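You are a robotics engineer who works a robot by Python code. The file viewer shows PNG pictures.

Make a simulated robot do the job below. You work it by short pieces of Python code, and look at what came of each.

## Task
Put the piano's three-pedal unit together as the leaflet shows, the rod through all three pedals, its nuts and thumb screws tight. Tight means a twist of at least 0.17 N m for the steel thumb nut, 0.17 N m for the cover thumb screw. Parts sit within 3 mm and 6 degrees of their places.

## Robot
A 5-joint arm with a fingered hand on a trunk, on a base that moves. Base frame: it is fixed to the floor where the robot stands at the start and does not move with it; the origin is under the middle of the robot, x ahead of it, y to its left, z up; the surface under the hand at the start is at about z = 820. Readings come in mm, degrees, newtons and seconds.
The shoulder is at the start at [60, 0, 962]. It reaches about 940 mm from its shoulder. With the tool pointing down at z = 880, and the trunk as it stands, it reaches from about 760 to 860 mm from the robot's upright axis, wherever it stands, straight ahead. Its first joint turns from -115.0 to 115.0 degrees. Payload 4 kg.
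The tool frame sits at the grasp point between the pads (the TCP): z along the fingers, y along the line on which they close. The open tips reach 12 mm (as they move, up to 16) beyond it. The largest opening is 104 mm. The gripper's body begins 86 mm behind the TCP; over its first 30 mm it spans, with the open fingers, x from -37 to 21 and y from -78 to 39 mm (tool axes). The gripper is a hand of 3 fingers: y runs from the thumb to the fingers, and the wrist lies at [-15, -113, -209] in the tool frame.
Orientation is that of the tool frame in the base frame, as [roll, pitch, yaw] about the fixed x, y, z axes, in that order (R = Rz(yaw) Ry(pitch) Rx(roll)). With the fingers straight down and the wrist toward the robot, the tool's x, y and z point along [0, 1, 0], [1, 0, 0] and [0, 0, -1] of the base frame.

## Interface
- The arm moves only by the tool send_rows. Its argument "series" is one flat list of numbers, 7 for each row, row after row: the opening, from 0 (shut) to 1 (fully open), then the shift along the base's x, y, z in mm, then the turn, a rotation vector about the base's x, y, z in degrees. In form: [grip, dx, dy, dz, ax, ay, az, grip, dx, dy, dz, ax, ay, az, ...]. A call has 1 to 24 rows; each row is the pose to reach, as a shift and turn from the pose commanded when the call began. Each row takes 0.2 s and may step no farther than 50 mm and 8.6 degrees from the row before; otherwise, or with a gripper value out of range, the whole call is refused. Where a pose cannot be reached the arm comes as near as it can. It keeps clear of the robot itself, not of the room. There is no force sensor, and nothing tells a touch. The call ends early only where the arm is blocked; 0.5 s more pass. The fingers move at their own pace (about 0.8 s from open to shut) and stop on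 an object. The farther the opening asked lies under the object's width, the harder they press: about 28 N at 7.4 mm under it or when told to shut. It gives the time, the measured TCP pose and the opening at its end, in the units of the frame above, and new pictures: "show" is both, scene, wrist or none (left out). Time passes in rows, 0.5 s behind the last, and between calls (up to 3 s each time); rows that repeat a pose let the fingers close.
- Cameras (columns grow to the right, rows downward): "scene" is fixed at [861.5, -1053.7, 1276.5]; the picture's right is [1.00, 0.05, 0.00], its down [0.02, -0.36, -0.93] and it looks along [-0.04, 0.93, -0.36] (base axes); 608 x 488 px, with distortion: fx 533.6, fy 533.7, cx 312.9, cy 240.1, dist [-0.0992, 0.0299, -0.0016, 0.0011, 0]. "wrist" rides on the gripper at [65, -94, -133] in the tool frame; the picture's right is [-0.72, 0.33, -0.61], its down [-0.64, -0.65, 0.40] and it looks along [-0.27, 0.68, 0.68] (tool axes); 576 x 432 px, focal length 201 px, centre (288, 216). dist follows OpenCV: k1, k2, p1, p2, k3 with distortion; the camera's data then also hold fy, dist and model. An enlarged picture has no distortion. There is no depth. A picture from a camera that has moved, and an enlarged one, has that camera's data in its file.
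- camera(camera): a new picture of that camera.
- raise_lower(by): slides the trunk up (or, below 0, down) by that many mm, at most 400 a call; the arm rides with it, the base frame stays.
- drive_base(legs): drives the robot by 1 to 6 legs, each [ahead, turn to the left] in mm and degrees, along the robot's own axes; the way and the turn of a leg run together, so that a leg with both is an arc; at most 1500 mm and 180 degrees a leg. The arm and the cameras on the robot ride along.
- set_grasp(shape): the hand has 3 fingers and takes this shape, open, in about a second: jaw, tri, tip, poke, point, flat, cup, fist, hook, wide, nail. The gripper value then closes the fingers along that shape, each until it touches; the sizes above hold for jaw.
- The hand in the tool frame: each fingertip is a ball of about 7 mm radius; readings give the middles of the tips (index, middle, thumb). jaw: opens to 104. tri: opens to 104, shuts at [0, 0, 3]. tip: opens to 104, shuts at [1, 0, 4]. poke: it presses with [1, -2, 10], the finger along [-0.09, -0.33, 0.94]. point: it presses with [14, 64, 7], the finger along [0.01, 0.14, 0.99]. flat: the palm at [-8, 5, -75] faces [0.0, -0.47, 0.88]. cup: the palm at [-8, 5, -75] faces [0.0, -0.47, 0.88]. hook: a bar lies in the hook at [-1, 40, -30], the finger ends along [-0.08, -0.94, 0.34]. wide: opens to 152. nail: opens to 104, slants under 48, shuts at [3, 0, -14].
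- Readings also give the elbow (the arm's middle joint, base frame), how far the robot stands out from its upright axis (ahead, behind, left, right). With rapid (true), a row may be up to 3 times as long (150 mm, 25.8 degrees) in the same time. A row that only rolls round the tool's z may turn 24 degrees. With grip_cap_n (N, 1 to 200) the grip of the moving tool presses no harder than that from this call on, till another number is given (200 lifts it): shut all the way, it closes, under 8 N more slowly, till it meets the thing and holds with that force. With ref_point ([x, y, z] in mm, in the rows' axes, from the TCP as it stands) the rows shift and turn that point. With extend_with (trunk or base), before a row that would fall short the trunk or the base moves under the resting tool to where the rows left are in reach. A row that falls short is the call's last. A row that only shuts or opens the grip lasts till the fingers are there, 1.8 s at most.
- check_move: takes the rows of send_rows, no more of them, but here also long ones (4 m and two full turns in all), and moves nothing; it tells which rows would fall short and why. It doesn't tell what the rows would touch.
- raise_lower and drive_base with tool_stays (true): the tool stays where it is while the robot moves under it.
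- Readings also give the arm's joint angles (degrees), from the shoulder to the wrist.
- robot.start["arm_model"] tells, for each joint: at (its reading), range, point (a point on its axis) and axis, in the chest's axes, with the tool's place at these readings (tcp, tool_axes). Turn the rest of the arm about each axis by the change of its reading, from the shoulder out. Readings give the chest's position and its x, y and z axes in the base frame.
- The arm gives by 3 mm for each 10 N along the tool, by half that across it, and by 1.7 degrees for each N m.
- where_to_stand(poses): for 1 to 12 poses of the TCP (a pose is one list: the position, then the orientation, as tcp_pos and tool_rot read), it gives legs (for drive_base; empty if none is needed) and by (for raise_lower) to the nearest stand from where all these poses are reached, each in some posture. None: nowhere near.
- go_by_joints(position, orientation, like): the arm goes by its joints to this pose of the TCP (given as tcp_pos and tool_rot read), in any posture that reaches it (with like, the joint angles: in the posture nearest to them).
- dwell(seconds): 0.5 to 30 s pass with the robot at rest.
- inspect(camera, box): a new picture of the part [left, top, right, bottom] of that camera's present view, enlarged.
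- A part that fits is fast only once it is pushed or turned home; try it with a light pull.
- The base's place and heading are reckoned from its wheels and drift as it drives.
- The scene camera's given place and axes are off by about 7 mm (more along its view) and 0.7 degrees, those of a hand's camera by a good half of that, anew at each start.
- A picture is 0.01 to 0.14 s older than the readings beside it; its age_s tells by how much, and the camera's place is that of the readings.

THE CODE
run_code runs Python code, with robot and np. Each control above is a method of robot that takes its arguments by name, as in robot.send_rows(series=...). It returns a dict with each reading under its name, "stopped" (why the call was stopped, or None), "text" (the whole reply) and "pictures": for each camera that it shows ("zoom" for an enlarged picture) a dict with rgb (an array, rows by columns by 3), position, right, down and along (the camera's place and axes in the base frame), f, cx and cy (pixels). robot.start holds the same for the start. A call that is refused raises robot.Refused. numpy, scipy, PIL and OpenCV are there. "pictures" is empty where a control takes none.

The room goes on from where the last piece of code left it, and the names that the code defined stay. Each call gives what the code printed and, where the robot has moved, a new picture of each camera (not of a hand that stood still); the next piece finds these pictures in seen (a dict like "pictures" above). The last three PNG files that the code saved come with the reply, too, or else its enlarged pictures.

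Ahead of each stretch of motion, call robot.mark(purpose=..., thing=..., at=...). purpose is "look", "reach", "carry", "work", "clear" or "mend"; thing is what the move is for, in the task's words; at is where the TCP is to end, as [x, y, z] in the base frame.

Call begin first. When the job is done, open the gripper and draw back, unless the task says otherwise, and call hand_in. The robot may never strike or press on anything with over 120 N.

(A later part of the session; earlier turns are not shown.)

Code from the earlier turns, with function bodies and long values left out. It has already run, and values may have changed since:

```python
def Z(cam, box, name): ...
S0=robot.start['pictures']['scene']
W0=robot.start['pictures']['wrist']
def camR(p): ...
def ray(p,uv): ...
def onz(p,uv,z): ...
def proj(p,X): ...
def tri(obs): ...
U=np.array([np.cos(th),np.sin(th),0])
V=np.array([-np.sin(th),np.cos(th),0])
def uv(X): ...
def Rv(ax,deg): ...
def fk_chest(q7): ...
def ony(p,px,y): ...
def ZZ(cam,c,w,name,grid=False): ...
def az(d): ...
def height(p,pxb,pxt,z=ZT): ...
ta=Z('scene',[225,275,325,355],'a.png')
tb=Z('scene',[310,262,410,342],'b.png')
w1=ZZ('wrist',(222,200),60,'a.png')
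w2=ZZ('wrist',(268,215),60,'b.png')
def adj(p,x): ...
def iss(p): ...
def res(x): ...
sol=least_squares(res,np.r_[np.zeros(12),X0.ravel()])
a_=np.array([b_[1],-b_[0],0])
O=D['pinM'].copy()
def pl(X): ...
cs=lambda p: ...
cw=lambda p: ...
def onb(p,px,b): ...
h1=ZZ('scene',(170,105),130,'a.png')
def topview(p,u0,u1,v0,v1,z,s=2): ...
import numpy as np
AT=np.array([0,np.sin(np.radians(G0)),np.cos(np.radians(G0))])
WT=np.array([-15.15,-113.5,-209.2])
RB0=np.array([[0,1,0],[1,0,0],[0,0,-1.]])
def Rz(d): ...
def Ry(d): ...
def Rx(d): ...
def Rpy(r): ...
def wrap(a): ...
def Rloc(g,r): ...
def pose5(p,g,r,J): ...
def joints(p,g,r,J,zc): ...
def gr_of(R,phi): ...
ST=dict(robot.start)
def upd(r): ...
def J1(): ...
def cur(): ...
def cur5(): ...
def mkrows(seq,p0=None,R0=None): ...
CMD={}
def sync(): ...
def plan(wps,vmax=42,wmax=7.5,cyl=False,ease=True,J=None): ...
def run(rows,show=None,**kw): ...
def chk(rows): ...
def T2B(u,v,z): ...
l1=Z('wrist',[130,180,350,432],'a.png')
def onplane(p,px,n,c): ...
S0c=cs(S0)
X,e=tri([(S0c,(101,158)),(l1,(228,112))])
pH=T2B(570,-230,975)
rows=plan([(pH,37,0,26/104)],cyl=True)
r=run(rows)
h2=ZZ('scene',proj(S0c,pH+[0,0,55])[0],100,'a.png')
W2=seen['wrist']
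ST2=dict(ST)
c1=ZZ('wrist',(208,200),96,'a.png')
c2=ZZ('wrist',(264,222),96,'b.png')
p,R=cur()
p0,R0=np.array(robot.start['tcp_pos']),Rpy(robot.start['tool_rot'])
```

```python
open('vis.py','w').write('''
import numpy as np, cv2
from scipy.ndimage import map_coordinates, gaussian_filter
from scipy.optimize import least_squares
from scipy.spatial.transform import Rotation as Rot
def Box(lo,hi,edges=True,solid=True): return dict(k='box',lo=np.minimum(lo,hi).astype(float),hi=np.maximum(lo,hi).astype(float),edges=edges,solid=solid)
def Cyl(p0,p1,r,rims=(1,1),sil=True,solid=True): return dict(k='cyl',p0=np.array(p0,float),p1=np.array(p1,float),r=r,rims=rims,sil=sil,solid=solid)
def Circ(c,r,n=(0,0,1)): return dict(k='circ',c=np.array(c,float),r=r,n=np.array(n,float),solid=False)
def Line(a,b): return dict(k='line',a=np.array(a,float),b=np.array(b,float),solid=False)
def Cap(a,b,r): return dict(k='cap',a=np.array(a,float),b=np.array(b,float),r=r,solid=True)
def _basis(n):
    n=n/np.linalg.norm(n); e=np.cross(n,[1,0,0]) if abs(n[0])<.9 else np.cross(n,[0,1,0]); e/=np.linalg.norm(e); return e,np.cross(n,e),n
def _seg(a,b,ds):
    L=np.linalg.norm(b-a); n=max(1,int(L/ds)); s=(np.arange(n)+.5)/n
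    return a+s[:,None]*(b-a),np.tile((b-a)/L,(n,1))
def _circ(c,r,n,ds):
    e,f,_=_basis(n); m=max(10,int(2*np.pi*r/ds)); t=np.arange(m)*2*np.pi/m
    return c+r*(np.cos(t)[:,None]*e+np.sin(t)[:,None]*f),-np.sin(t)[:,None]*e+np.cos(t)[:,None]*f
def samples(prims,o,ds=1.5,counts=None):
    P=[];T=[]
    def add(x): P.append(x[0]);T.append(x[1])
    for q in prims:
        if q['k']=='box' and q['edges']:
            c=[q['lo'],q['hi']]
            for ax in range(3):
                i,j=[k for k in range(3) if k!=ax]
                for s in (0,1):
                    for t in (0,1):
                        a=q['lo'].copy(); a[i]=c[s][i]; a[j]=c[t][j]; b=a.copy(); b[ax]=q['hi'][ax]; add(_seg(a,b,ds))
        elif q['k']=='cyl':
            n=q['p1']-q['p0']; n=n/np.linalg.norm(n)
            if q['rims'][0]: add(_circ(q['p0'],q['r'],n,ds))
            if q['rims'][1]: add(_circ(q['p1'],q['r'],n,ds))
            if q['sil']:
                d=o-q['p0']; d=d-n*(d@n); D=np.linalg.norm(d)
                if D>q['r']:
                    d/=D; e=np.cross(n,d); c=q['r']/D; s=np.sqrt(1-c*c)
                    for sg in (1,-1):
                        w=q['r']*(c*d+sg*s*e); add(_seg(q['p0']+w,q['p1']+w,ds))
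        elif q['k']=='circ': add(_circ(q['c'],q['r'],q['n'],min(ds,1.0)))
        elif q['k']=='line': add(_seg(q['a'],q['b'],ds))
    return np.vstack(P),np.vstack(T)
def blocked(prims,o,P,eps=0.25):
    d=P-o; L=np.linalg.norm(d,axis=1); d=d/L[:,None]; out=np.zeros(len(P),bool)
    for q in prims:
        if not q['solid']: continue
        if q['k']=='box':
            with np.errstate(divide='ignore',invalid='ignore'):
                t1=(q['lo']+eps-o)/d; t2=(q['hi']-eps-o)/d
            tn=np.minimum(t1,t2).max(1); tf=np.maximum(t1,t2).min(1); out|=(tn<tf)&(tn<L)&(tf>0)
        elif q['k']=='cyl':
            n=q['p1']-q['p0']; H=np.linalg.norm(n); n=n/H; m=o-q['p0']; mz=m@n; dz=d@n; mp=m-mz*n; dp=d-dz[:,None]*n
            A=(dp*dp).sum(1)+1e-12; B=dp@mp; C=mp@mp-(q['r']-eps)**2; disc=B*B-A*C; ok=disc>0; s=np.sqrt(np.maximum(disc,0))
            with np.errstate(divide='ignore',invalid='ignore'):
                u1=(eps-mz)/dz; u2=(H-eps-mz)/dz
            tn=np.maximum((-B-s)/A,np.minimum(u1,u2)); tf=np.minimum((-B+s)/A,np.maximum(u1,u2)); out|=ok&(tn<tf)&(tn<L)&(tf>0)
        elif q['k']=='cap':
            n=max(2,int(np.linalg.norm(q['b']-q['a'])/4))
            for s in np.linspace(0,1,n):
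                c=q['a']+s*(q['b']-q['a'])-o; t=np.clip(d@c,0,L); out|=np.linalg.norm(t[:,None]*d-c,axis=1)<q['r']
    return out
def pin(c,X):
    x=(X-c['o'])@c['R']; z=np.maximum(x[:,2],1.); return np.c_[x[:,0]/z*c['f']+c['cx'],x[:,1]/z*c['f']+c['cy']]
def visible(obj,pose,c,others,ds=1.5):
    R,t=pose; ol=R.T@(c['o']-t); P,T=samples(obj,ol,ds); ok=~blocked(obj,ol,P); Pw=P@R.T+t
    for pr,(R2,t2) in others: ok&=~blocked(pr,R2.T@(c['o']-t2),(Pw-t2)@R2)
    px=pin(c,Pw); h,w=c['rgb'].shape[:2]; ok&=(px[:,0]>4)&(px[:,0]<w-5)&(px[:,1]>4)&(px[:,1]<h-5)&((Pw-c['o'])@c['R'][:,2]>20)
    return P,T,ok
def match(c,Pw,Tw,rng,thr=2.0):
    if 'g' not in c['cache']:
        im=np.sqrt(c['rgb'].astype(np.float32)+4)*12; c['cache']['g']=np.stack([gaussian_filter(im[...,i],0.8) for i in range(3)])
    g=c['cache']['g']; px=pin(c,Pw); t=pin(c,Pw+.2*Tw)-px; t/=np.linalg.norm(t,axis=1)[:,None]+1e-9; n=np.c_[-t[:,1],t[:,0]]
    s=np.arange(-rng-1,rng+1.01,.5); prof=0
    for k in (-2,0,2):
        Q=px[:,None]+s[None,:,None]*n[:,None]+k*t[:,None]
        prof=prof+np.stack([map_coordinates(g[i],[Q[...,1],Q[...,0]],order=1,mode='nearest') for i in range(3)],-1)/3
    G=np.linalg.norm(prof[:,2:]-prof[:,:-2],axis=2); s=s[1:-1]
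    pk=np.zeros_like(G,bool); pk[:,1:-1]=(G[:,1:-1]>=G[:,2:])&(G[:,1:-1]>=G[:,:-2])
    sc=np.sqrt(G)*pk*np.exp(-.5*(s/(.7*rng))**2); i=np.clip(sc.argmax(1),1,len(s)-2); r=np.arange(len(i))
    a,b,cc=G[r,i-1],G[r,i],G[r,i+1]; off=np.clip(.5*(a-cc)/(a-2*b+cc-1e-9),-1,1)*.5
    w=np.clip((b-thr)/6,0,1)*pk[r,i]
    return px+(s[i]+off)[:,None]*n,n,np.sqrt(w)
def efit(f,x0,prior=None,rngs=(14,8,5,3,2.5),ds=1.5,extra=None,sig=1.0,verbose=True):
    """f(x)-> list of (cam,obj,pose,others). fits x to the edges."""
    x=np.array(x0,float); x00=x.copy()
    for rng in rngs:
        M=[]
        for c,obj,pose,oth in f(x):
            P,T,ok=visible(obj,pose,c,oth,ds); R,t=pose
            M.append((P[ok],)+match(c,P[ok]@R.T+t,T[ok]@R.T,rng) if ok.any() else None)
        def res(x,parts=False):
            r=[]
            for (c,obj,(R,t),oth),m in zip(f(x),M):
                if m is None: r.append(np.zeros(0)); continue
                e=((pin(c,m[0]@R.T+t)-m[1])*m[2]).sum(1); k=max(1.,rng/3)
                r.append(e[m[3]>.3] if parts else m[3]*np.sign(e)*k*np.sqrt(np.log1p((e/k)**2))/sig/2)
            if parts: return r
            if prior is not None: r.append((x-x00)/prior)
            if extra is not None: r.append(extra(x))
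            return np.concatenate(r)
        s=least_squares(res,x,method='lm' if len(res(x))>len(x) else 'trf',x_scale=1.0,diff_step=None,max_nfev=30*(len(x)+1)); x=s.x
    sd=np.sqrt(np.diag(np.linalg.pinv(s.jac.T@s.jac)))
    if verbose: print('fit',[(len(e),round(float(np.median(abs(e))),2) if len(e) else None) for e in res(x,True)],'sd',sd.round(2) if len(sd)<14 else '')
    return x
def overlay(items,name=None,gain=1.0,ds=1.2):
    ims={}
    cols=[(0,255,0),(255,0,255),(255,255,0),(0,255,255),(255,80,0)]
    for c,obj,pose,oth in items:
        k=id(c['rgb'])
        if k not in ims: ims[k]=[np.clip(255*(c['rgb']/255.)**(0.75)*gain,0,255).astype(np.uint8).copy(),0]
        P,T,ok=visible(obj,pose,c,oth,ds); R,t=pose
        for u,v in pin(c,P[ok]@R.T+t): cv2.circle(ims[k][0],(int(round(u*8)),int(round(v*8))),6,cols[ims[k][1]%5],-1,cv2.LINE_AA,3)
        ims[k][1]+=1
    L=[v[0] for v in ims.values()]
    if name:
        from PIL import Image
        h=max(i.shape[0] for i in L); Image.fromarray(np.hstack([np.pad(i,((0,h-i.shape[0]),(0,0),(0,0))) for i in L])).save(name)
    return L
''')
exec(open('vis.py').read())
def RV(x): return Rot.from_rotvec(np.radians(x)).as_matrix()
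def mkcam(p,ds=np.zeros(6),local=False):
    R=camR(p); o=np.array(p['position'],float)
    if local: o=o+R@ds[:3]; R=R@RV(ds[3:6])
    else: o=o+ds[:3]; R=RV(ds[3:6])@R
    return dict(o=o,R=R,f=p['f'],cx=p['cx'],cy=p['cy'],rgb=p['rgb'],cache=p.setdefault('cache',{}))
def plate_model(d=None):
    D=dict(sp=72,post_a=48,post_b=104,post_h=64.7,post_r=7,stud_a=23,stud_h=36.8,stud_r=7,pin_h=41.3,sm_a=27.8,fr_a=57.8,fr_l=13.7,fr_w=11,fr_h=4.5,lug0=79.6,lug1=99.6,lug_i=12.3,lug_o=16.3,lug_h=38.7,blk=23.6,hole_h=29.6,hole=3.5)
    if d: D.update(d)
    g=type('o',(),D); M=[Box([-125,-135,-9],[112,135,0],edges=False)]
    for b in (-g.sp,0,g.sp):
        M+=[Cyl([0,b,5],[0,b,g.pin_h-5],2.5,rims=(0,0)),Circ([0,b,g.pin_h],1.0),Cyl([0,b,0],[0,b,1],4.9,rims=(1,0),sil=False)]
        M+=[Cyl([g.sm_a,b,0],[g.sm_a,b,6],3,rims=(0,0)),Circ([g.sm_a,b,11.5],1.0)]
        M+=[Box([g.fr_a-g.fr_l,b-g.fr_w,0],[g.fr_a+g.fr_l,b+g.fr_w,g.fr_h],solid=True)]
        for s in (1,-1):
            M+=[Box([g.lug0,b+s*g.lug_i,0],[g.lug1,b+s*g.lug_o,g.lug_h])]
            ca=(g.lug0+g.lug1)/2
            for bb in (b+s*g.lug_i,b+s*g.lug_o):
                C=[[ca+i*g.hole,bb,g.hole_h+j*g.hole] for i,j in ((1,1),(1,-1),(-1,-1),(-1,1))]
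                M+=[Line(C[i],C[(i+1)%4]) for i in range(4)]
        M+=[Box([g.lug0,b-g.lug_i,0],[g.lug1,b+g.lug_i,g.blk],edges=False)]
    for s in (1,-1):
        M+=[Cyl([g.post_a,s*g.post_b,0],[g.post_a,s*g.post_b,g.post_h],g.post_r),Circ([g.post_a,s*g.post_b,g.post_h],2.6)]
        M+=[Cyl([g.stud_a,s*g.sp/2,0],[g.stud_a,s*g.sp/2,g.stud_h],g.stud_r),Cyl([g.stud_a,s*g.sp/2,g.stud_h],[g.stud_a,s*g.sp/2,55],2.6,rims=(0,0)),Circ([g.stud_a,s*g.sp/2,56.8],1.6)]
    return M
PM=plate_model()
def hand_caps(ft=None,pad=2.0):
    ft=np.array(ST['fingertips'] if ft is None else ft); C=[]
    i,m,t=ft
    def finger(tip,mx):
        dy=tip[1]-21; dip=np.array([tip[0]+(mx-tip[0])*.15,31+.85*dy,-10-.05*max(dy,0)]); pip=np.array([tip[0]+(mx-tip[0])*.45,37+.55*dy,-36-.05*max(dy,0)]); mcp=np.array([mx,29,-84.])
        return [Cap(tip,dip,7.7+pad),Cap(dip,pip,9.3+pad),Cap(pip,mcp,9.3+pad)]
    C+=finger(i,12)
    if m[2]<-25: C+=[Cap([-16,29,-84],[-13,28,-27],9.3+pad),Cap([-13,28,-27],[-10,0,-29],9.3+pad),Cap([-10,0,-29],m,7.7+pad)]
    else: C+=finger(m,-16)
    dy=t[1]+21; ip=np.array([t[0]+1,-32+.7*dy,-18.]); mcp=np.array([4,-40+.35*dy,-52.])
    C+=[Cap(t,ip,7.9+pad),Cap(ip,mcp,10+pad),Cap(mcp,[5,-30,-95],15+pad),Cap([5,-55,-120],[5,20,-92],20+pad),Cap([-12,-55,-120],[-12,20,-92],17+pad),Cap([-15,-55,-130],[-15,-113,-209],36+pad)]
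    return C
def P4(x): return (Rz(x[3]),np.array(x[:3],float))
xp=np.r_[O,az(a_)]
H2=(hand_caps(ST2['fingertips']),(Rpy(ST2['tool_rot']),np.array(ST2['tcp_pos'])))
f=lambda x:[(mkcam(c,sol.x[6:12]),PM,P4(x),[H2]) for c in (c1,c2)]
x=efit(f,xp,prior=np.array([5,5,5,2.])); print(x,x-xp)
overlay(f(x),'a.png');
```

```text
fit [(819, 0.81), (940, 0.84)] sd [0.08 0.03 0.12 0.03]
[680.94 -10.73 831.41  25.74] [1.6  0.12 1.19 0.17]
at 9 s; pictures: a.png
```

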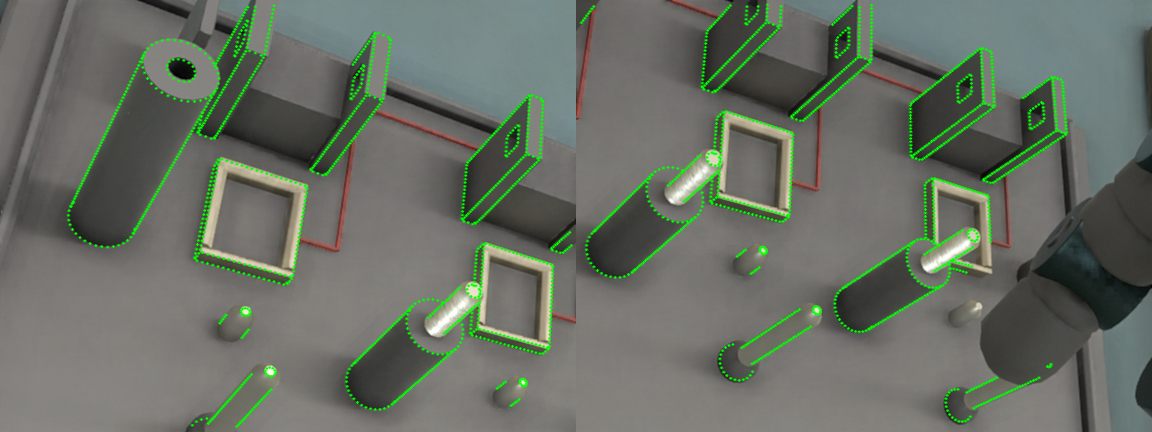

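```python
open('vis.py','a').write('''
def efit2(f,x0,prior,dimidx,rngs=(8,5,3,2.5),ds=1.5,extra=None,sig=1.0):
    """as efit, but x[dimidx] change the shapes; f(x,build) may skip building shapes when build is False"""
    x=np.array(x0,float); x00=x.copy()
    for rng in rngs:
        M=[]; it=f(x,True); xs=x.copy(); dits=[]
        for k in dimidx:
            y=x.copy(); y[k]+=1e-5; dits.append(f(y,True))
        for j,(c,obj,pose,oth) in enumerate(it):
            P,T,ok=visible(obj,pose,c,oth,ds); R,t=pose; ol=R.T@(c['o']-t)
            dP=[]
            for d in dits:
                Q=samples(d[j][1],ol,ds)[0]; dP.append((Q-P)[ok]/1e-5 if Q.shape==P.shape else np.zeros((ok.sum(),3)))
            M.append((P[ok],)+match(c,P[ok]@R.T+t,T[ok]@R.T,rng)+(np.stack(dP,-1),))
        def res(x,parts=False):
            r=[]
            for (c,obj,(R,t),oth),m in zip(f(x,False),M):
                e=((pin(c,(m[0]+m[4]@(x-xs)[dimidx])@R.T+t)-m[1])*m[2]).sum(1); k=max(1.,rng/3)
                r.append(e[m[3]>.3] if parts else m[3]*np.sign(e)*k*np.sqrt(np.log1p((e/k)**2))/sig/2)
            if parts: return r
            r.append((x-x00)/prior)
            if extra is not None: r.append(extra(x))
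            return np.concatenate(r)
        x=least_squares(res,x,method='lm',max_nfev=12*(len(x)+1)).x
    print('fit',[(len(e),round(float(np.median(abs(e))),2)) for e in res(x,True)])
    return x
''')
exec(open('vis.py').read())
DN=dict(post_a=48.01,post_b=104.01,post_h=64.7,post_r=7.01,stud_a=23.01,stud_h=36.8,stud_r=7.01,pin_h=41.3,sm_a=27.8,fr_a=57.8,fr_l=13.7,fr_w=11.1,fr_h=4.4,lug0=79.6,lug1=99.6,lug_i=12.3,lug_o=16.3,lug_h=38.7,hole_h=29.6,hole=3.5)
dk=list(DN)
sA=ZZ('scene',(250,245),70,None); sB=ZZ('scene',(290,255),70,None)
H0=(hand_caps(robot.start['fingertips']),(R0,p0))
# fingertip balls seen by the scene camera
ballobs=[(h2,(357,409),np.array(ST2['tcp_pos'])+Rpy(ST2['tool_rot'])@np.array(ST2['fingertips'][0])),(h2,(241,406),np.array(ST2['tcp_pos'])+Rpy(ST2['tool_rot'])@np.array(ST2['fingertips'][2])),
         (h1,(236,437),p0+R0@np.array(robot.start['fingertips'][2])),(h1,(490,448),p0+R0@np.array(robot.start['fingertips'][1]))]
def fB(x,build):
    M=plate_model(dict(zip(dk,x[28:]))) if build else None; po=P4(x[:4])
    return [(mkcam(c,x[4:10]),M,po,[]) for c in (sA,sB)]+[(mkcam(c,x[10:16]+x[16:22],True),M,po,[H0]) for c in (w1,w2)]+[(mkcam(c,x[10:16]+x[22:28],True),M,po,[H2]) for c in (c1,c2)]
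def exB(x):
    r=[(pin(mkcam(c,x[4:10]),X[None])[0]-px)*0.35/1.0 for c,px,X in ballobs]
    return np.concatenate(r+[x[4:7]/7,x[7:10]/.7,x[10:13]/4,x[13:16]/.4])
Rw=camR(W0)
x0=np.r_[O,az(a_),sol.x[:6],Rw.T@sol.x[6:9],Rw.T@sol.x[9:12],np.zeros(12),[DN[k] for k in dk]]
pr=np.r_[[20,20,20,5],[50]*3,[5]*3,[50]*3,[5]*3,([.6]*3+[.12]*3)*2,[1.]*len(dk)]
import time;t=time.time()
xb=efit2(fB,x0,pr,list(range(28,28+len(dk))),rngs=(14,8,5,3,2.5),extra=exB); print(time.time()-t)
print('plate',xb[:4],'scene',xb[4:10],'wrist',xb[10:16],xb[16:22],xb[22:28]); print(dict(zip(dk,xb[28:].round(2).tolist()))); print(exB(xb)[:8])
overlay(fB(xb,True)[:2],'a.png');overlay(fB(xb,True)[4:],'b.png');
```

```text
fit [(932, 0.3), (1107, 0.21), (691, 0.19), (929, 0.21), (893, 0.2), (939, 0.21)]
16.63325262069702
plate [685.12  -9.92 827.9   25.42] scene [ 3.01 -0.68  1.66 -0.68  0.11 -0.21] wrist [-0.9  -2.25  5.16  0.14  0.08  0.07] [ 0.52 -0.31  0.35  0.06  0.    0.03] [-0.55  0.26 -0.24 -0.05  0.   -0.03]
{'post_a': 47.47, 'post_b': 104.0, 'post_h': 65.26, 'post_r': 6.91, 'stud_a': 22.5, 'stud_h': 37.44, 'stud_r': 6.88, 'pin_h': 41.72, 'sm_a': 27.57, 'fr_a': 57.48, 'fr_l': 13.97, 'fr_w': 10.97, 'fr_h': 4.85, 'lug0': 79.48, 'lug1': 99.34, 'lug_i': 11.57, 'lug_o': 16.61, 'lug_h': 38.85, 'hole_h': 29.87, 'hole': 3.59}
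[ 1.6  -0.21 -0.13 -1.12 -0.41  0.5  -0.99  1.39]
at 9 s; pictures: a.png, b.png
```

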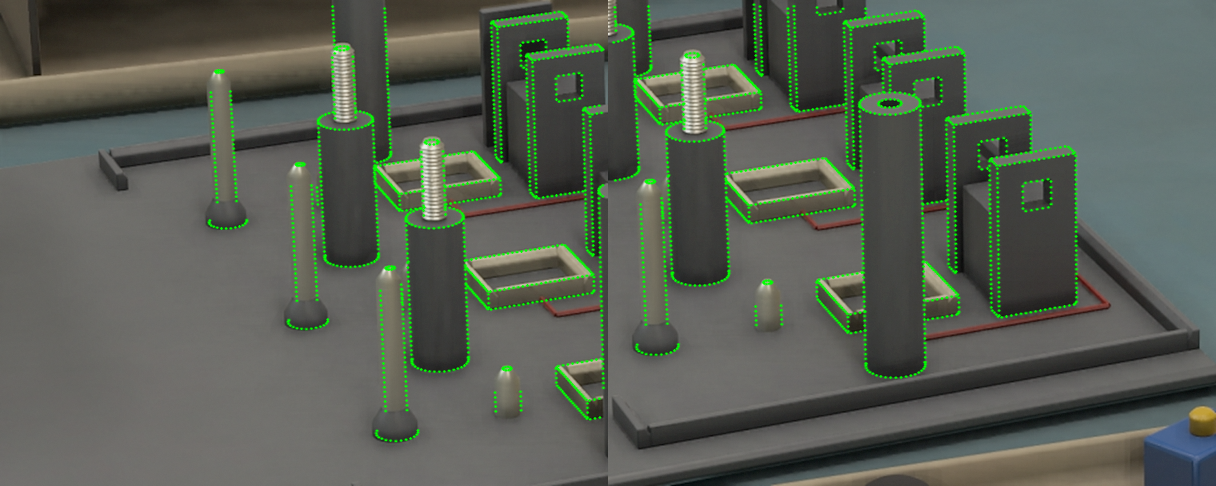

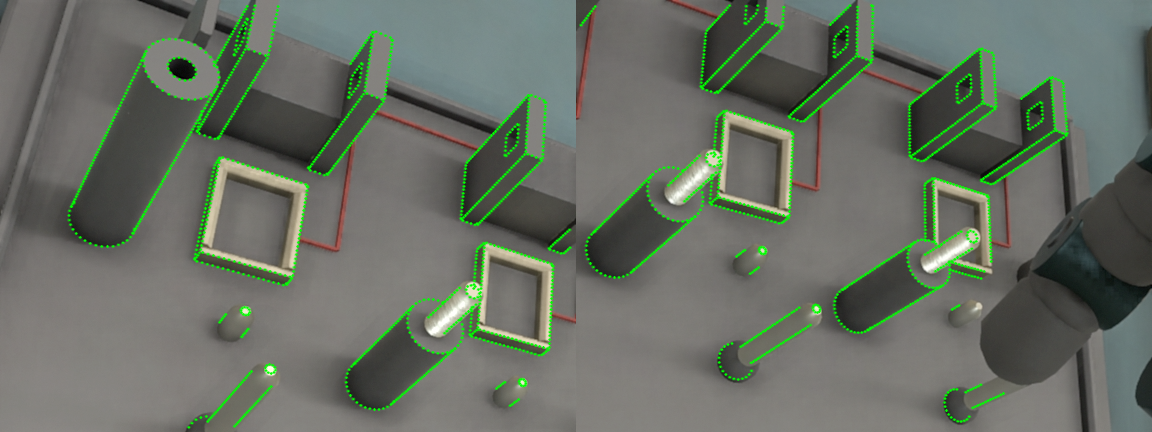

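```python
PD=dict(post_a=47.5,post_b=104,post_h=65.3,post_r=6.9,stud_a=22.5,stud_h=37.45,stud_r=6.9,pin_h=41.7,sm_a=27.55,fr_a=57.5,fr_l=14,fr_w=11,fr_h=4.85,lug0=79.5,lug1=99.4,lug_i=11.6,lug_o=16.6,lug_h=38.9,hole_h=29.9,hole=3.55)
PM=plate_model(PD); CS=xb[4:10].copy(); CW=xb[10:16].copy(); PL=xb[:4].copy()
def sdist(prims,X):
    out=np.full(len(X),1e9)
    for q in prims:
        if not q['solid']: continue
        if q['k']=='box':
            d=np.maximum(q['lo']-X,X-q['hi']); out=np.minimum(out,np.linalg.norm(np.maximum(d,0),axis=1)+np.minimum(d.max(1),0))
        elif q['k']=='cyl':
            n=q['p1']-q['p0'];H=np.linalg.norm(n);n=n/H; z=(X-q['p0'])@n; rr=np.linalg.norm(X-q['p0']-z[:,None]*n,axis=1)
            d=np.c_[rr-q['r'],np.maximum(-z,z-H)]; out=np.minimum(out,np.linalg.norm(np.maximum(d,0),axis=1)+np.minimum(d.max(1),0))
    return out
def tips(w,shape='tip'):
    y=w/2+7.8
    return np.array([[0.3,y,3.8],[-8.2,-3.4,-46],[-0.2,-y,2.7]]) if shape=='tip' else np.array([[6,y,3.8],[-11,y,4],[-0.2,-y,2.7]])
def hand_pts(ft):
    P=[];r=[];k=[]
    for j,c in enumerate(hand_caps(ft,0)):
        for s in np.linspace(0,1,max(2,int(np.linalg.norm(c['b']-c['a'])/3))): P.append(c['a']+s*(c['b']-c['a'])); r.append(c['r']); k.append(j)
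    return np.array(P),np.array(r),np.array(k)
def clear(obst,R,p,ft):
    P,r,k=hand_pts(ft); d=sdist(obst,P@R.T+p)-r; i=d.argmin(); return d[i],k[i]
OB=PM+[Cyl([0,b,0],[0,b,41.7],2.5) for b in (-72,0,72)]+[Cyl([27.5,b,0],[27.5,b,11.5],3) for b in (-72,0,72)]+[Cyl([22.5,b,0],[22.5,b,57],2.6) for b in (-36,36)]
def gr_for(phi,yaw,beta):
    """lean and roll for a pinch axis at heading yaw, dipping beta toward the finger, with the arm at heading phi"""
    y=np.array([np.cos(np.radians(beta))*np.cos(np.radians(yaw)),np.cos(np.radians(beta))*np.sin(np.radians(yaw)),-np.sin(np.radians(beta))])
    s=least_squares(lambda x:(Rz(phi)@Rloc(*x))[:,1]-y,[40,np.clip(-wrap(yaw-phi)*1.2,-70,70)]); return s.x,s.cost
for nm,b,phi in [('P right',-72,-44),('P mid',0,-39),('Q right',-72,56),('Q mid',0,53),('Q left',72,50)]:
    print(nm)
    for skew in (0,10,20,27):
        row=[]
        for beta in (0,8):
            yaw=np.sign(phi)*(90-skew); (g,r),cst=gr_for(phi,yaw,beta); R=Rz(phi)@Rloc(g,r)
            best=max((clear(OB,R,np.array([57.5+da,b,15.0])-R@np.array([0,0,3.3]),tips(31.6/np.cos(np.radians(skew))-15.6+4))+(da,) for da in (-3,0,3)))
            row.append('b%d g%.0f r%.0f tilt%.0f clr %.1f cap%d da%d'%(beta,g,r,np.degrees(np.arccos(-R[2,2])),*best)+(' X' if cst>1e-4 else ''))
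        print('  skew',skew,' | '.join(row))
```

```text
P right
  skew 0 b0 g60 r64 tilt51 clr -11.9 cap1 da-3 | b8 g48 r63 tilt42 clr -13.8 cap1 da-3
  skew 10 b0 g48 r47 tilt33 clr -10.8 cap2 da3 | b8 g38 r47 tilt28 clr -7.5 cap1 da0
  skew 20 b0 g42 r33 tilt22 clr -10.5 cap3 da-3 | b8 g33 r33 tilt19 clr -12.5 cap4 da-3
  skew 27 b0 g40 r24 tilt15 clr -10.5 cap3 da3 | b8 g31 r24 tilt14 clr -8.3 cap4 da3
P mid
  skew 0 b0 g73 r77 tilt69 clr -14.3 cap7 da-3 | b8 g58 r74 tilt56 clr -9.9 cap1 da0
  skew 10 b0 g53 r55 tilt41 clr -11.2 cap8 da0 | b8 g42 r54 tilt34 clr -7.0 cap3 da3
  skew 20 b0 g45 r40 tilt27 clr -4.5 cap8 da3 | b8 g35 r40 tilt23 clr 1.9 cap0 da3
  skew 27 b0 g41 r31 tilt20 clr -1.3 cap8 da3 | b8 g32 r30 tilt18 clr 1.6 cap0 da3
Q right
  skew 0 b0 g47 r-44 tilt31 clr -11.9 cap7 da-3 | b8 g37 r-44 tilt26 clr -11.1 cap7 da-3
  skew 10 b0 g41 r-31 tilt20 clr -9.8 cap7 da-3 | b8 g32 r-30 tilt18 clr -9.0 cap7 da-3
  skew 20 b0 g38 r-18 tilt11 clr -7.5 cap7 da-3 | b8 g30 r-17 tilt12 clr -7.0 cap7 da-3
  skew 27 b0 g37 r-9 tilt5 clr -5.8 cap7 da-3 | b8 g29 r-9 tilt9 clr -5.6 cap7 da-3
Q mid
  skew 0 b0 g49 r-49 tilt35 clr -12.8 cap8 da3 | b8 g39 r-48 tilt29 clr -7.2 cap2 da3
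  skew 10 b0 g42 r-35 tilt23 clr -6.3 cap8 da3 | b8 g33 r-34 tilt20 clr 1.9 cap0 da3
  skew 20 b0 g39 r-21 tilt13 clr -1.7 cap8 da3 | b8 g31 r-21 tilt13 clr 1.8 cap0 da-3
  skew 27 b0 g38 r-13 tilt8 clr -1.1 cap8 da0 | b8 g30 r-12 tilt10 clr -2.0 cap4 da-3
Q left
  skew 0 b0 g52 r-54 tilt39 clr -11.7 cap3 da-3 | b8 g41 r-53 tilt33 clr -14.6 cap1 da0
  skew 10 b0 g44 r-39 tilt26 clr -12.3 cap1 da3 | b8 g35 r-38 tilt22 clr -8.4 cap1 da3
  skew 20 b0 g40 r-25 tilt16 clr -8.0 cap2 da3 | b8 g31 r-25 tilt15 clr -1.2 cap2 da3
  skew 27 b0 g38 r-16 tilt10 clr -1.3 cap2 da3 | b8 g30 r-16 tilt11 clr -1.0 cap4 da-3
at 9 s; pictures: none, as the robot has not moved
```

```python
def fblk(x,build):
    M=None
    if build:
        M=[]
        for b in (-72,0,72):
            M+=[Line([79.5+x[5],b-10,x[0]],[79.5+x[5],b+10,x[0]])]
            for l,w,h in ((x[1],x[2],0),):
                C=[[57.5+i*l,b+j*w,h] for i,j in ((1,1),(1,-1),(-1,-1),(-1,1))]; M+=[Line(C[i],C[(i+1)%4]) for i in range(4)]
            C=[[57.5+i*x[1],b+j*x[2],x[3]] for i,j in ((1,1),(1,-1),(-1,-1),(-1,1))]; M+=[Line(C[i],C[(i+1)%4]) for i in range(4)]
    return M
cc=lambda c,d: mkcam(c,CW+d,True)
def plc(c,px,h=None,a=None,b=None):
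    d=c['R']@np.array([(px[0]-c['cx'])/c['f'],(px[1]-c['cy'])/c['f'],1]); R,t=P4(PL); o=R.T@(c['o']-t); d=R.T@d
    k,v=(2,h) if h is not None else (0,a) if a is not None else (1,b)
    return o+d*(v-o[k])/d[k]
C1=cc(c1,xb[22:28]); C2=cc(c2,xb[22:28])
print('block edge',plc(C1,(250,92),a=79.5),plc(C1,(335,118),a=79.5),plc(C2,(400,152),a=79.5),'block foot',plc(C1,(225,135),h=0),plc(C1,(305,160),h=0))
print('frame inner foot',plc(C1,(227,179),h=0),plc(C1,(290,199),h=0),plc(C1,(283,262),h=0))
cfr=ZZ('wrist',(202,201),30,'a.png')
# switch fits
def sw_model(L=22,W=16,H=16.5): return [Box([-L/2,-W/2,0],[L/2,W/2,H]),Cyl([0,0,H],[0,0,H+4],3.1,rims=(1,0))]
sws=[ZZ('scene',c,60,None) for c in ((266,306),(323,281),(420,365))]
g0=[]
for c,(px,yaw) in zip(sws,[((266,306),52.5),((323,281),29),((420,365),-33.5)]):
    X=onz(adj(S0,CS),px,832); g0+=[X[0],X[1],yaw+21.3]
def fS(x,build): 
    M=sw_model(*x[9:12]) if build else None
    return [(mkcam(c,CS),M,P4([x[3*i],x[3*i+1],x[12],x[3*i+2]]),[]) for i,c in enumerate(sws)]
xs=efit2(fS,g0+[22.01,16.01,16.4,823],np.array([10,10,10]*3+[1,1,1,.3]),[9,10,11],rngs=(20,14,8,5,3)); print(xs); overlay(fS(xs,True),'b.png');
```

```text
block edge [79.5  82.74 23.44] [79.5  62.46 25.13] [ 79.5  -71.43  14.2 ] block foot [81.5  81.95  0.  ] [82.03 61.46  0.  ]
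frame inner foot [68.76 79.36  0.  ] [68.71 63.51  0.  ] [49.83 62.55  0.  ]
fit [(112, 0.79), (113, 0.5), (114, 0.56)]
[ 748.03 -245.63   75.    845.19 -141.     53.22  990.16 -411.44  -13.3    21.75   15.57   16.07  822.99]
at 9 s; pictures: a.png, b.png
```

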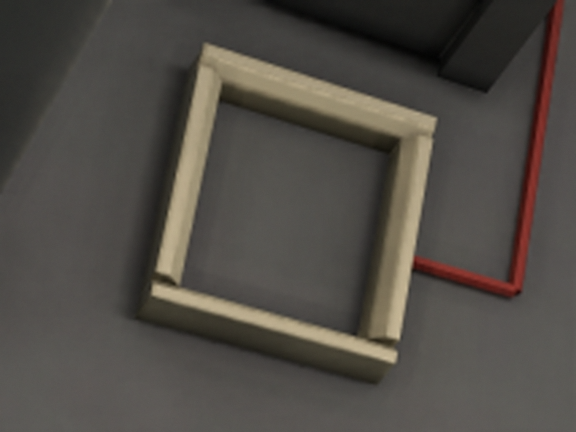

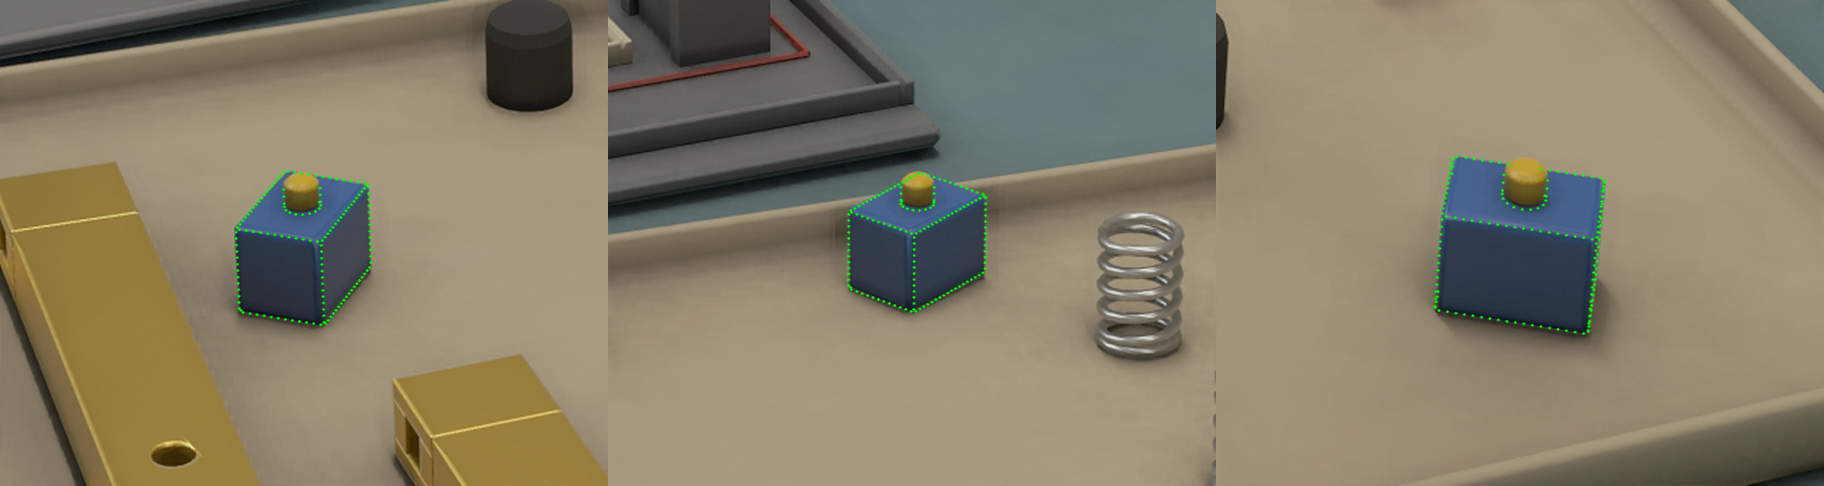

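```python
def plate_model2():
    M=plate_model(PD)
    for q in M:
        if q['k']=='box' and abs(q['hi'][2]-23.6)<.01: q['lo'][0]=81.5;q['hi'][0]=97.5;q['hi'][2]=23.0
    return M
PM=plate_model2()
OB=PM+[Cyl([0,b,0],[0,b,39],2.5) for b in (-72,0,72)]+[Cyl([0,b,0],[0,b,41.7],1.2) for b in (-72,0,72)]+[Cyl([27.5,b,0],[27.5,b,7.5],3) for b in (-72,0,72)]+[Cyl([27.5,b,0],[27.5,b,11.5],1.3) for b in (-72,0,72)]+[Cyl([22.5,b,0],[22.5,b,57],2.6) for b in (-36,36)]
def grasp_R(t,beta=0): # object frame: pinch along +x, lean t about it
    return Ry(beta)@Rx(t)@RB0
for b in (-72,0,72):
  for t in (-15,-8,0,8,15):
    row=[]
    for th_ in (0,8,14,20):
        Ro=Ry(-th_); Rg=grasp_R(t,-1.6); R=Ro@Rg; ft=tips(23.5); mid=(ft[0]+ft[2])/2
        best=None
        for h in np.arange(0,30,.5):
            edge=np.array([46.8 if th_ else 46.5,b,h]); c=edge+Ro@np.array([11,0,13.5]); p=c-R@mid
            cl,k=clear(OB,R,p,ft)
            if cl>0.3: best=(h,k); break
        row.append('th%d h%s az%.0f'%(th_,best,az(R@AT)))
    print(b,'t',t,'pick az %.0f'%az(Rg@AT),' | '.join(row).replace('np.float64','').replace('np.int64',''))
```

```text
-72 t -15 pick az -18 th0 h((20.0), (1)) az-18 | th8 h((14.5), (1)) az-16 | th14 h((11.0), (1)) az-15 | th20 h((8.0), (6)) az-14
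-72 t -8 pick az -10 th0 h((17.5), (1)) az-10 | th8 h((12.5), (1)) az-9 | th14 h((8.5), (1)) az-8 | th20 h((11.0), (7)) az-7
-72 t 0 pick az 0 th0 h((16.5), (0)) az0 | th8 h((10.5), (0)) az0 | th14 h((6.0), (6)) az0 | th20 h((14.0), (7)) az0
-72 t 8 pick az 10 th0 h((16.5), (0)) az10 | th8 h((10.5), (0)) az9 | th14 h((6.0), (6)) az8 | th20 h((14.0), (7)) az7
-72 t 15 pick az 18 th0 h((17.5), (5)) az18 | th8 h((28.5), (4)) az16 | th14 h((29.0), (4)) az15 | th20 h((28.0), (4)) az14
0 t -15 pick az -18 th0 h((20.0), (1)) az-18 | th8 h((14.5), (1)) az-16 | th14 h((11.0), (1)) az-15 | th20 h((8.0), (6)) az-14
0 t -8 pick az -10 th0 h((17.5), (1)) az-10 | th8 h((12.5), (1)) az-9 | th14 h((8.5), (1)) az-8 | th20 h((11.0), (7)) az-7
0 t 0 pick az 0 th0 h((16.5), (0)) az0 | th8 h((10.5), (0)) az0 | th14 h((6.0), (6)) az0 | th20 h((14.0), (7)) az0
0 t 8 pick az 10 th0 h((16.5), (0)) az10 | th8 h((10.5), (0)) az9 | th14 h((6.0), (6)) az8 | th20 h((14.0), (7)) az7
0 t 15 pick az 18 th0 h((16.5), (0)) az18 | th8 h((10.5), (0)) az16 | th14 h((6.0), (6)) az15 | th20 h((10.5), (7)) az14
72 t -15 pick az -18 th0 h((20.0), (1)) az-18 | th8 h((14.5), (1)) az-16 | th14 h((11.0), (1)) az-15 | th20 h((8.0), (6)) az-14
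72 t -8 pick az -10 th0 h((17.5), (1)) az-10 | th8 h((12.5), (1)) az-9 | th14 h((8.5), (1)) az-8 | th20 h((11.0), (7)) az-7
72 t 0 pick az 0 th0 h((16.5), (0)) az0 | th8 h((10.5), (0)) az0 | th14 h((6.0), (6)) az0 | th20 h((14.0), (7)) az0
72 t 8 pick az 10 th0 h((16.5), (0)) az10 | th8 h((10.5), (0)) az9 | th14 h((6.0), (6)) az8 | th20 h((14.0), (7)) az7
72 t 15 pick az 18 th0 h((16.5), (0)) az18 | th8 h((10.5), (0)) az16 | th14 h((6.0), (6)) az15 | th20 h((10.5), (7)) az14
at 9 s; pictures: none, as the robot has not moved
```

```python
def P2B(a,b,h,PLx=None):
    R,t=P4(PL if PLx is None else PLx); return R@np.array([a,b,h],float)+t
def solve_y(p,yaw,beta,J,g0=40,r0=None):
    y=np.array([np.cos(np.radians(beta))*np.cos(np.radians(yaw)),np.cos(np.radians(beta))*np.sin(np.radians(yaw)),-np.sin(np.radians(beta))])
    if r0 is None: r0=np.clip(-wrap(yaw-az(p-J))*1.2,-70,70)
    s=least_squares(lambda x:pose5(p,x[0],x[1],J)[0][:,1]-y,[g0,r0]); return s.x[0],s.x[1],s.cost
for nm,s,sg in [('P45',(192,152),-1),('Q1',(210,-950),1),('Q2',(280,-1060),1)]:
    J=T2B(*s,960)
    for b in (72,0,-72):
        p=P2B(-3,b,30); row=[]
        for skew,beta in ((0,0),(10,0),(10,5),(18,5)):
            g,r,c=solve_y(p,PL[3]+sg*(90-skew),beta,J); R,phi=pose5(p,g,r,J)
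            row.append('sk%d b%d: g%.0f r%.0f t%.0f'%(skew,beta,g,r,np.degrees(np.arccos(-R[2,2])))+('X' if c>1e-5 else '')+' d%.0f'%joints(p,g,r,J,1000)[4])
        print(nm,b,'phi rel %.1f'%(phi-PL[3]),' | '.join(row))
```

```text
P45 72 phi rel -45.4 sk0 b0: g57 r60 t47 d355 | sk10 b0: g47 r45 t31 d389 | sk10 b5: g41 r45 t28 d410 | sk18 b5: g37 r34 t20 d430
P45 0 phi rel -50.0 sk0 b0: g51 r52 t38 d423 | sk10 b0: g44 r38 t25 d453 | sk10 b5: g38 r38 t23 d473 | sk18 b5: g35 r28 t16 d489
P45 -72 phi rel -53.8 sk0 b0: g48 r47 t32 d491 | sk10 b0: g42 r33 t21 d516 | sk10 b5: g36 r33 t19 d536 | sk18 b5: g34 r23 t14 d550
Q1 72 phi rel 57.1 sk0 b0: g45 r-41 t28 d730 | sk10 b0: g41 r-29 t18 d748 | sk10 b5: g35 r-29 t17 d769 | sk18 b5: g33 r-19 t11 d776
Q1 0 phi rel 54.4 sk0 b0: g47 r-45 t31 d664 | sk10 b0: g42 r-32 t21 d685 | sk10 b5: g36 r-32 t19 d706 | sk18 b5: g34 r-22 t13 d715
Q1 -72 phi rel 51.5 sk0 b0: g49 r-49 t35 d598 | sk10 b0: g43 r-36 t24 d622 | sk10 b5: g37 r-36 t21 d643 | sk18 b5: g35 r-26 t15 d655
Q2 72 phi rel 63.7 sk0 b0: g42 r-32 t21 d813 | sk10 b0: g39 r-20 t12 d825 | sk10 b5: g34 r-20 t12 d845 | sk18 b5: g32 r-10 t7 d849
Q2 0 phi rel 61.7 sk0 b0: g43 r-35 t23 d746 | sk10 b0: g39 r-23 t14 d759 | sk10 b5: g34 r-22 t13 d779 | sk18 b5: g33 r-13 t9 d784
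Q2 -72 phi rel 59.5 sk0 b0: g44 r-38 t25 d679 | sk10 b0: g40 r-25 t16 d694 | sk10 b5: g35 r-25 t15 d715 | sk18 b5: g33 r-16 t10 d720
at 9 s; pictures: none, as the robot has not moved
```

```python
SW={}
for i in range(3): SW[i+1]=np.array([xs[3*i],xs[3*i+1],823.,xs[3*i+2]]); print(i+1,uv(SW[i+1][:3]),SW[i+1][3]-21.3)
J=J1(); a=np.radians(-105); pF=np.array([J[0]+440*np.cos(a),J[1]+440*np.sin(a),975])
rows=plan([(pF,37,0,32/104)],cyl=True); print(len(rows),chk(rows))
robot.mark(purpose='reach',thing='switch',at=(SW[3][:3]+[0,0,16]).tolist())
r=run(rows)
```

```text
1 [ 607.71 -500.57  823.  ] 53.70364004571903
2 [ 736.24 -438.38  823.  ] 31.92267750763236
3 [ 773.07 -743.02  823.  ] -34.59523744603919
24 ['every row is in reach']
t 14.2 tcp [ -51.3 -425.5  976.1] err [ 2.58 -1.19  1.1 ] rot err [-0.22 -0.04 -0.03] w 30.3 q [106.7, -8.1, 0.0, 123.5, 0.0, 27.4, 0.4] chest [-0.1, 0.6, 960.7]
at 14 s; pictures: scene, wrist
```

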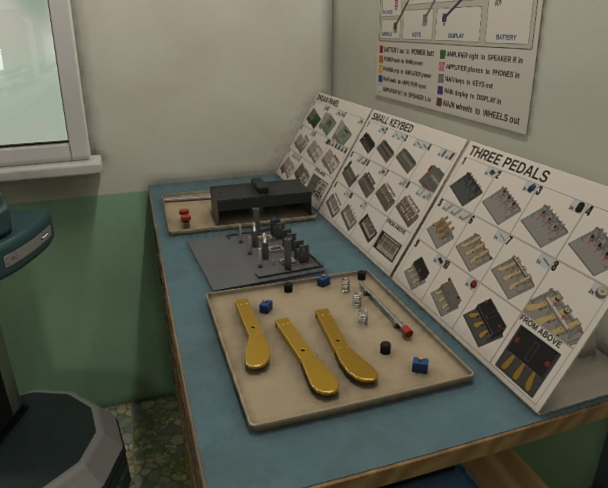

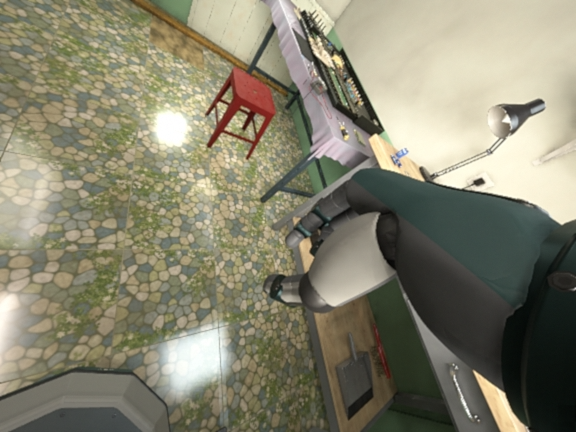

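```python
W3=seen['wrist']
for n,px,z in [('stool',(208,146),0),('stool',(248,158),0),('stool',(206,114),0),('tleg',(263,201),0),('bleg',(275,228),0),('shelf',(305,270),150),('shelf',(335,431),150),('top',(372,140),850),('top',(510,431),850),('drawer',(403,290),750),('drawer',(460,425),750)]:
    print(n,uv(onz(W3,px,z)))
z=Z('wrist',[240,100,576,432],'a.png')
```

```text
stool [ -512.77 -1436.68     0.  ]
stool [ -831.03 -1441.2      0.  ]
stool [ -511.95 -1752.81     0.  ]
tleg [ -907.48 -1056.9      0.  ]
bleg [-974.93 -839.17    0.  ]
shelf [-1036.94  -490.26   150.  ]
shelf [-995.54  290.6   150.  ]
top [-983.5  -959.09  850.  ]
top [-1022.64   133.1    850.  ]
drawer [-923.86 -289.26  750.  ]
drawer [-952.11  111.73  750.  ]
a.png (432, 576, 3) {'position': array([  37.6, -354.7, 1108.3]), 'right': array([-0.79, -0.1 ,  0.61]), 'down': array([-0.42,  0.81, -0.41]), 'along': array([-0.46, -0.58, -0.68]), 'f': 261.0, 'cx': 201.3, 'cy': 150.9, 'age_s': 0.117}
at 14 s; pictures: a.png
```

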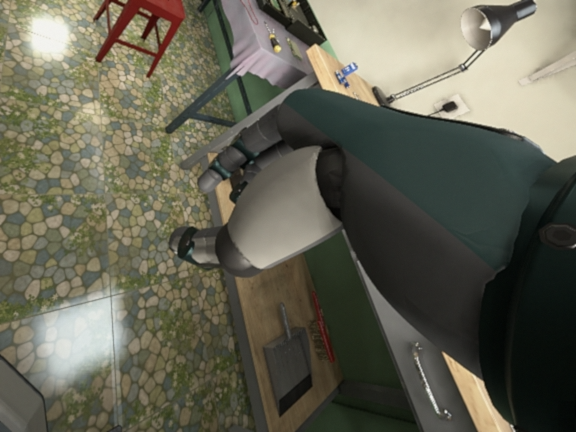

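```python
def line_of(R,p):
    W=p+R@WT; a=R@AT; a=a[:2]/np.linalg.norm(a[:2]); return W[:2],a
def sw_poses(ps,b,t,th_=14,h=6.0,PLx=None):
    PLx=PL if PLx is None else PLx
    Rg=grasp_R(t,-1.6); ft=tips(22); mid=(ft[0]+ft[2])/2
    R1=Rz(ps[3])@Rg; p1=ps[:3]+[0,0,13.3]-R1@mid
    Ro=Ry(-th_); R2=Rz(PLx[3])@Ro@Rg; p2=P2B(*(np.array([46.5,b,h])+Ro@np.array([11,0,13.3])),PLx)-R2@mid
    return (R1,p1),(R2,p2)
def inter(l1,l2):
    s=np.linalg.solve(np.c_[l1[1],-l2[1]],l2[0]-l1[0]); return l1[0]+s[0]*l1[1]
for t in (0,3,6,8,10):
    A,B=sw_poses(SW[3],-72,t); Jx=inter(line_of(*A),line_of(*B)); print(t,uv(np.r_[Jx,0]),az(line_of(*A)[1])-21.3,az(line_of(*B)[1])-21.3)
def base_now():
    c=np.array(ST['chest position'])[:2]; return np.r_[c,az(ST['chest axes'][0])]
def simlegs(s,legs,pts=False):
    x,y,h=s; out=[]
    for d,a in legs:
        for k in range(20):
            hm=np.radians(h+a/40); ch=d/20*np.sinc(a/20/360); x+=ch*np.cos(hm); y+=ch*np.sin(hm); h+=a/20; out.append((x,y,h))
    return np.array(out) if pts else np.array([x,y,h])
def base_clear(S):
    # least gap of the base outline (12-gon and wheels) to bench and wall, table frame
    o=[(290*np.cos(a),290*np.sin(a)) for a in np.radians(np.arange(15,360,30))]+[(286,0),(-286,0)]+[(i*60,j*326) for i in (-1,1) for j in (-1,1)]
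    o=np.array(o); o=np.vstack([o,(o[:12]+np.roll(o[:12],1,0))/2]); gb=gw=1e9
    for x,y,h in S:
        X=o@Rz(h)[:2,:2].T+[x,y]; u=X@U[:2]; v=X@V[:2]
        gb=min(gb,np.hypot(np.maximum(450-u,0),np.maximum(-912-v,0)).min()); gw=min(gw,(410-v).min())
    return round(gb),round(gw)
def showlegs(legs):
    S=simlegs(base_now(),legs,True); e=S[-1]; s=e[:2]+60*np.array([np.cos(np.radians(e[2])),np.sin(np.radians(e[2]))])
    print('legs',np.round(legs,1).tolist(),'centre',uv(np.r_[e[:2],0])[:2],'heading',round(e[2]-21.3,1),'shoulder',uv(np.r_[s,0])[:2],'gaps',base_clear(S))
showlegs([[100,0],[0,113.3],[-450,-10]])
```

```text
0 [ 214.01 -375.88    0.  ] -34.59523744603919 4.124910557482725
3 [ 175.54 -408.6     0.  ] -30.762197619118275 7.137809478636097
6 [ 140.73 -444.96    0.  ] -26.972393812797403 10.132587455620385
8 [ 120.07 -470.83    0.  ] -24.490130424276916 12.11034689408574
10 [ 101.72 -497.7     0.  ] -22.056187480636947 14.067319623891553
legs [[100.0, 0.0], [0.0, 113.3], [-450.0, -10.0]] centre [  69.77 -484.54] heading 82.0 shoulder [  78.12 -425.13] gaps (25, 86)
at 14 s; pictures: none, as the robot has not moved
```

```python
def drive(legs):
    r=upd(robot.drive_base(legs=[[float(a),float(b)] for a,b in legs])); g=CMD['grip']; sync(); print(r['text'] if r['stopped'] or 'bump' in r['text'] or 'short' in r['text'] else '', 't',ST['clock'],'base',base_now(),'shoulder',uv(J1()),'heading',base_now()[2]-21.3,'tcp',uv(cur()[0]),'w',ST['width']); return r
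legs=[[0,120.8],[-535,0],[0,-39.5]]; showlegs(legs)
r=drive(legs); print(r['text'])
```

```text
legs [[0.0, 120.8], [-535.0, 0.0], [0.0, -39.5]] centre [  88.43 -527.07] heading 60.0 shoulder [ 118.43 -475.11] gaps (30, 78)
 t 24.2 base [ 276.3  -460.2    81.85] shoulder [ 119.76 -476.88  962.2 ] heading 60.548020060013386 tcp [ 436.28 -783.82  977.7 ] w 30.3
clock: 24.2
tcp_pos: [691.2, -571.8, 977.7]
tool_rot: [179.7, 0.0, 64.9]
width: 30.3
shape: tip
fingertips: [[0.5, 23.2, 3.8], [-8.2, -3.4, -46.6], [-0.4, -24.4, 2.8]]
joint angles: [106.8, -8.2, 0.0, 123.5, 0.0, 27.5, 0.2]
elbow: [278.2, -396.1, 1306.2]
trunk travel left (down, up): [-475.0, 515.0]
robot x, y, heading: [278.2, -462.6, 81.8]
stands out: [286.0, 286.0, 326.0, 474.0]
chest position: [276.3, -460.2, 962.2]
chest axes: [[0.1418, 0.9899, 0.0], [-0.9899, 0.1418, -0.0001], [-0.0001, 0.0, 1.0]]
at 24 s; pictures: scene, wrist
```

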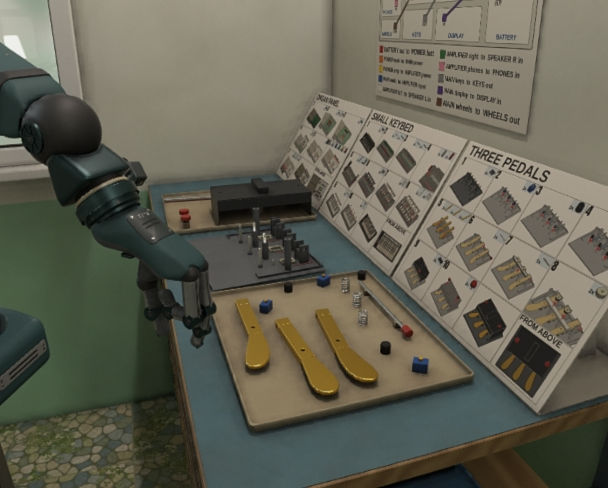

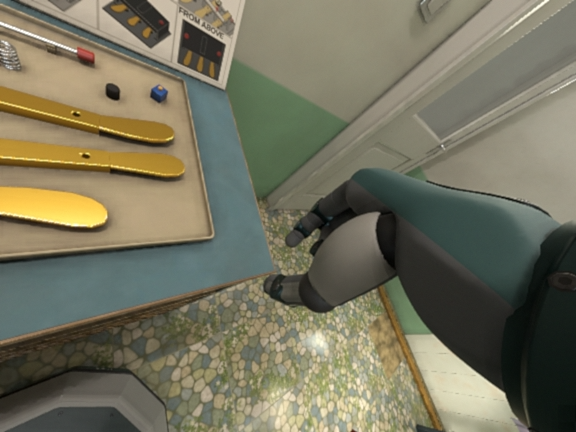

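```python
def ped_model(H=14,L0=-20.5,L1=99.5,Wd=11,hr=4.0,ha=89.5,hh=7,hs=3.55):
    M=[Box([L0,-Wd,0],[L1,Wd,H]),Circ([0,0,H],hr),Line([ha-9.5,-Wd+1,H],[ha-9.5,Wd-1,H])]
    for s in (1,-1):
        C=[[ha+i*hs,s*Wd,hh+j*hs] for i,j in ((1,1),(1,-1),(-1,-1),(-1,1))]; M+=[Line(C[i],C[(i+1)%4]) for i in range(4)]
    M+=[Box([-105,-13,H-5],[L0+.3,13,H-.3],edges=False)]
    return M
pz=[ZZ('scene',c,90,None) for c in ((248,322),(292,342),(332,333))]
g0=[]
for (hole,heel) in [((ta,(173,315)),(ta,(101,145))),((ta,(474,453)),(ta,(343,262))),((tb,(170,472)),(tb,(70,285)))]:
    A=onz(adj(hole[0],CS),hole[1],837);B=onz(adj(heel[0],CS),heel[1],837); g0+=[A[0],A[1],az(B-A)]; print(np.linalg.norm(A-B))
def fP(x,build):
    M=ped_model(*x[9:17]) if build else None
    return [(mkcam(c,CS),M,P4([x[3*i],x[3*i+1],x[17],x[3*i+2]]),[]) for i,c in enumerate(pz)]
xpd=efit2(fP,g0+[13.6,-20.6,99.6,11.01,4.01,89.6,7,3.56,823],np.array([5,5,3]*3+[1]*8+[.3]),list(range(9,17)),rngs=(12,8,5,3,2.5)); print(xpd); overlay(fP(xpd,True)[:2],'a.png');
```

```text
100.02006338500631
99.78063400778657
99.12387195464939
fit [(326, 0.09), (336, 0.1), (334, 0.13)]
[ 737.23 -324.1   110.44  820.5  -386.2   114.28  872.27 -357.21  106.2    13.74  -20.43   99.96   11.04    3.29   89.72    6.62    3.82  823.02]
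at 24 s; pictures: a.png
```

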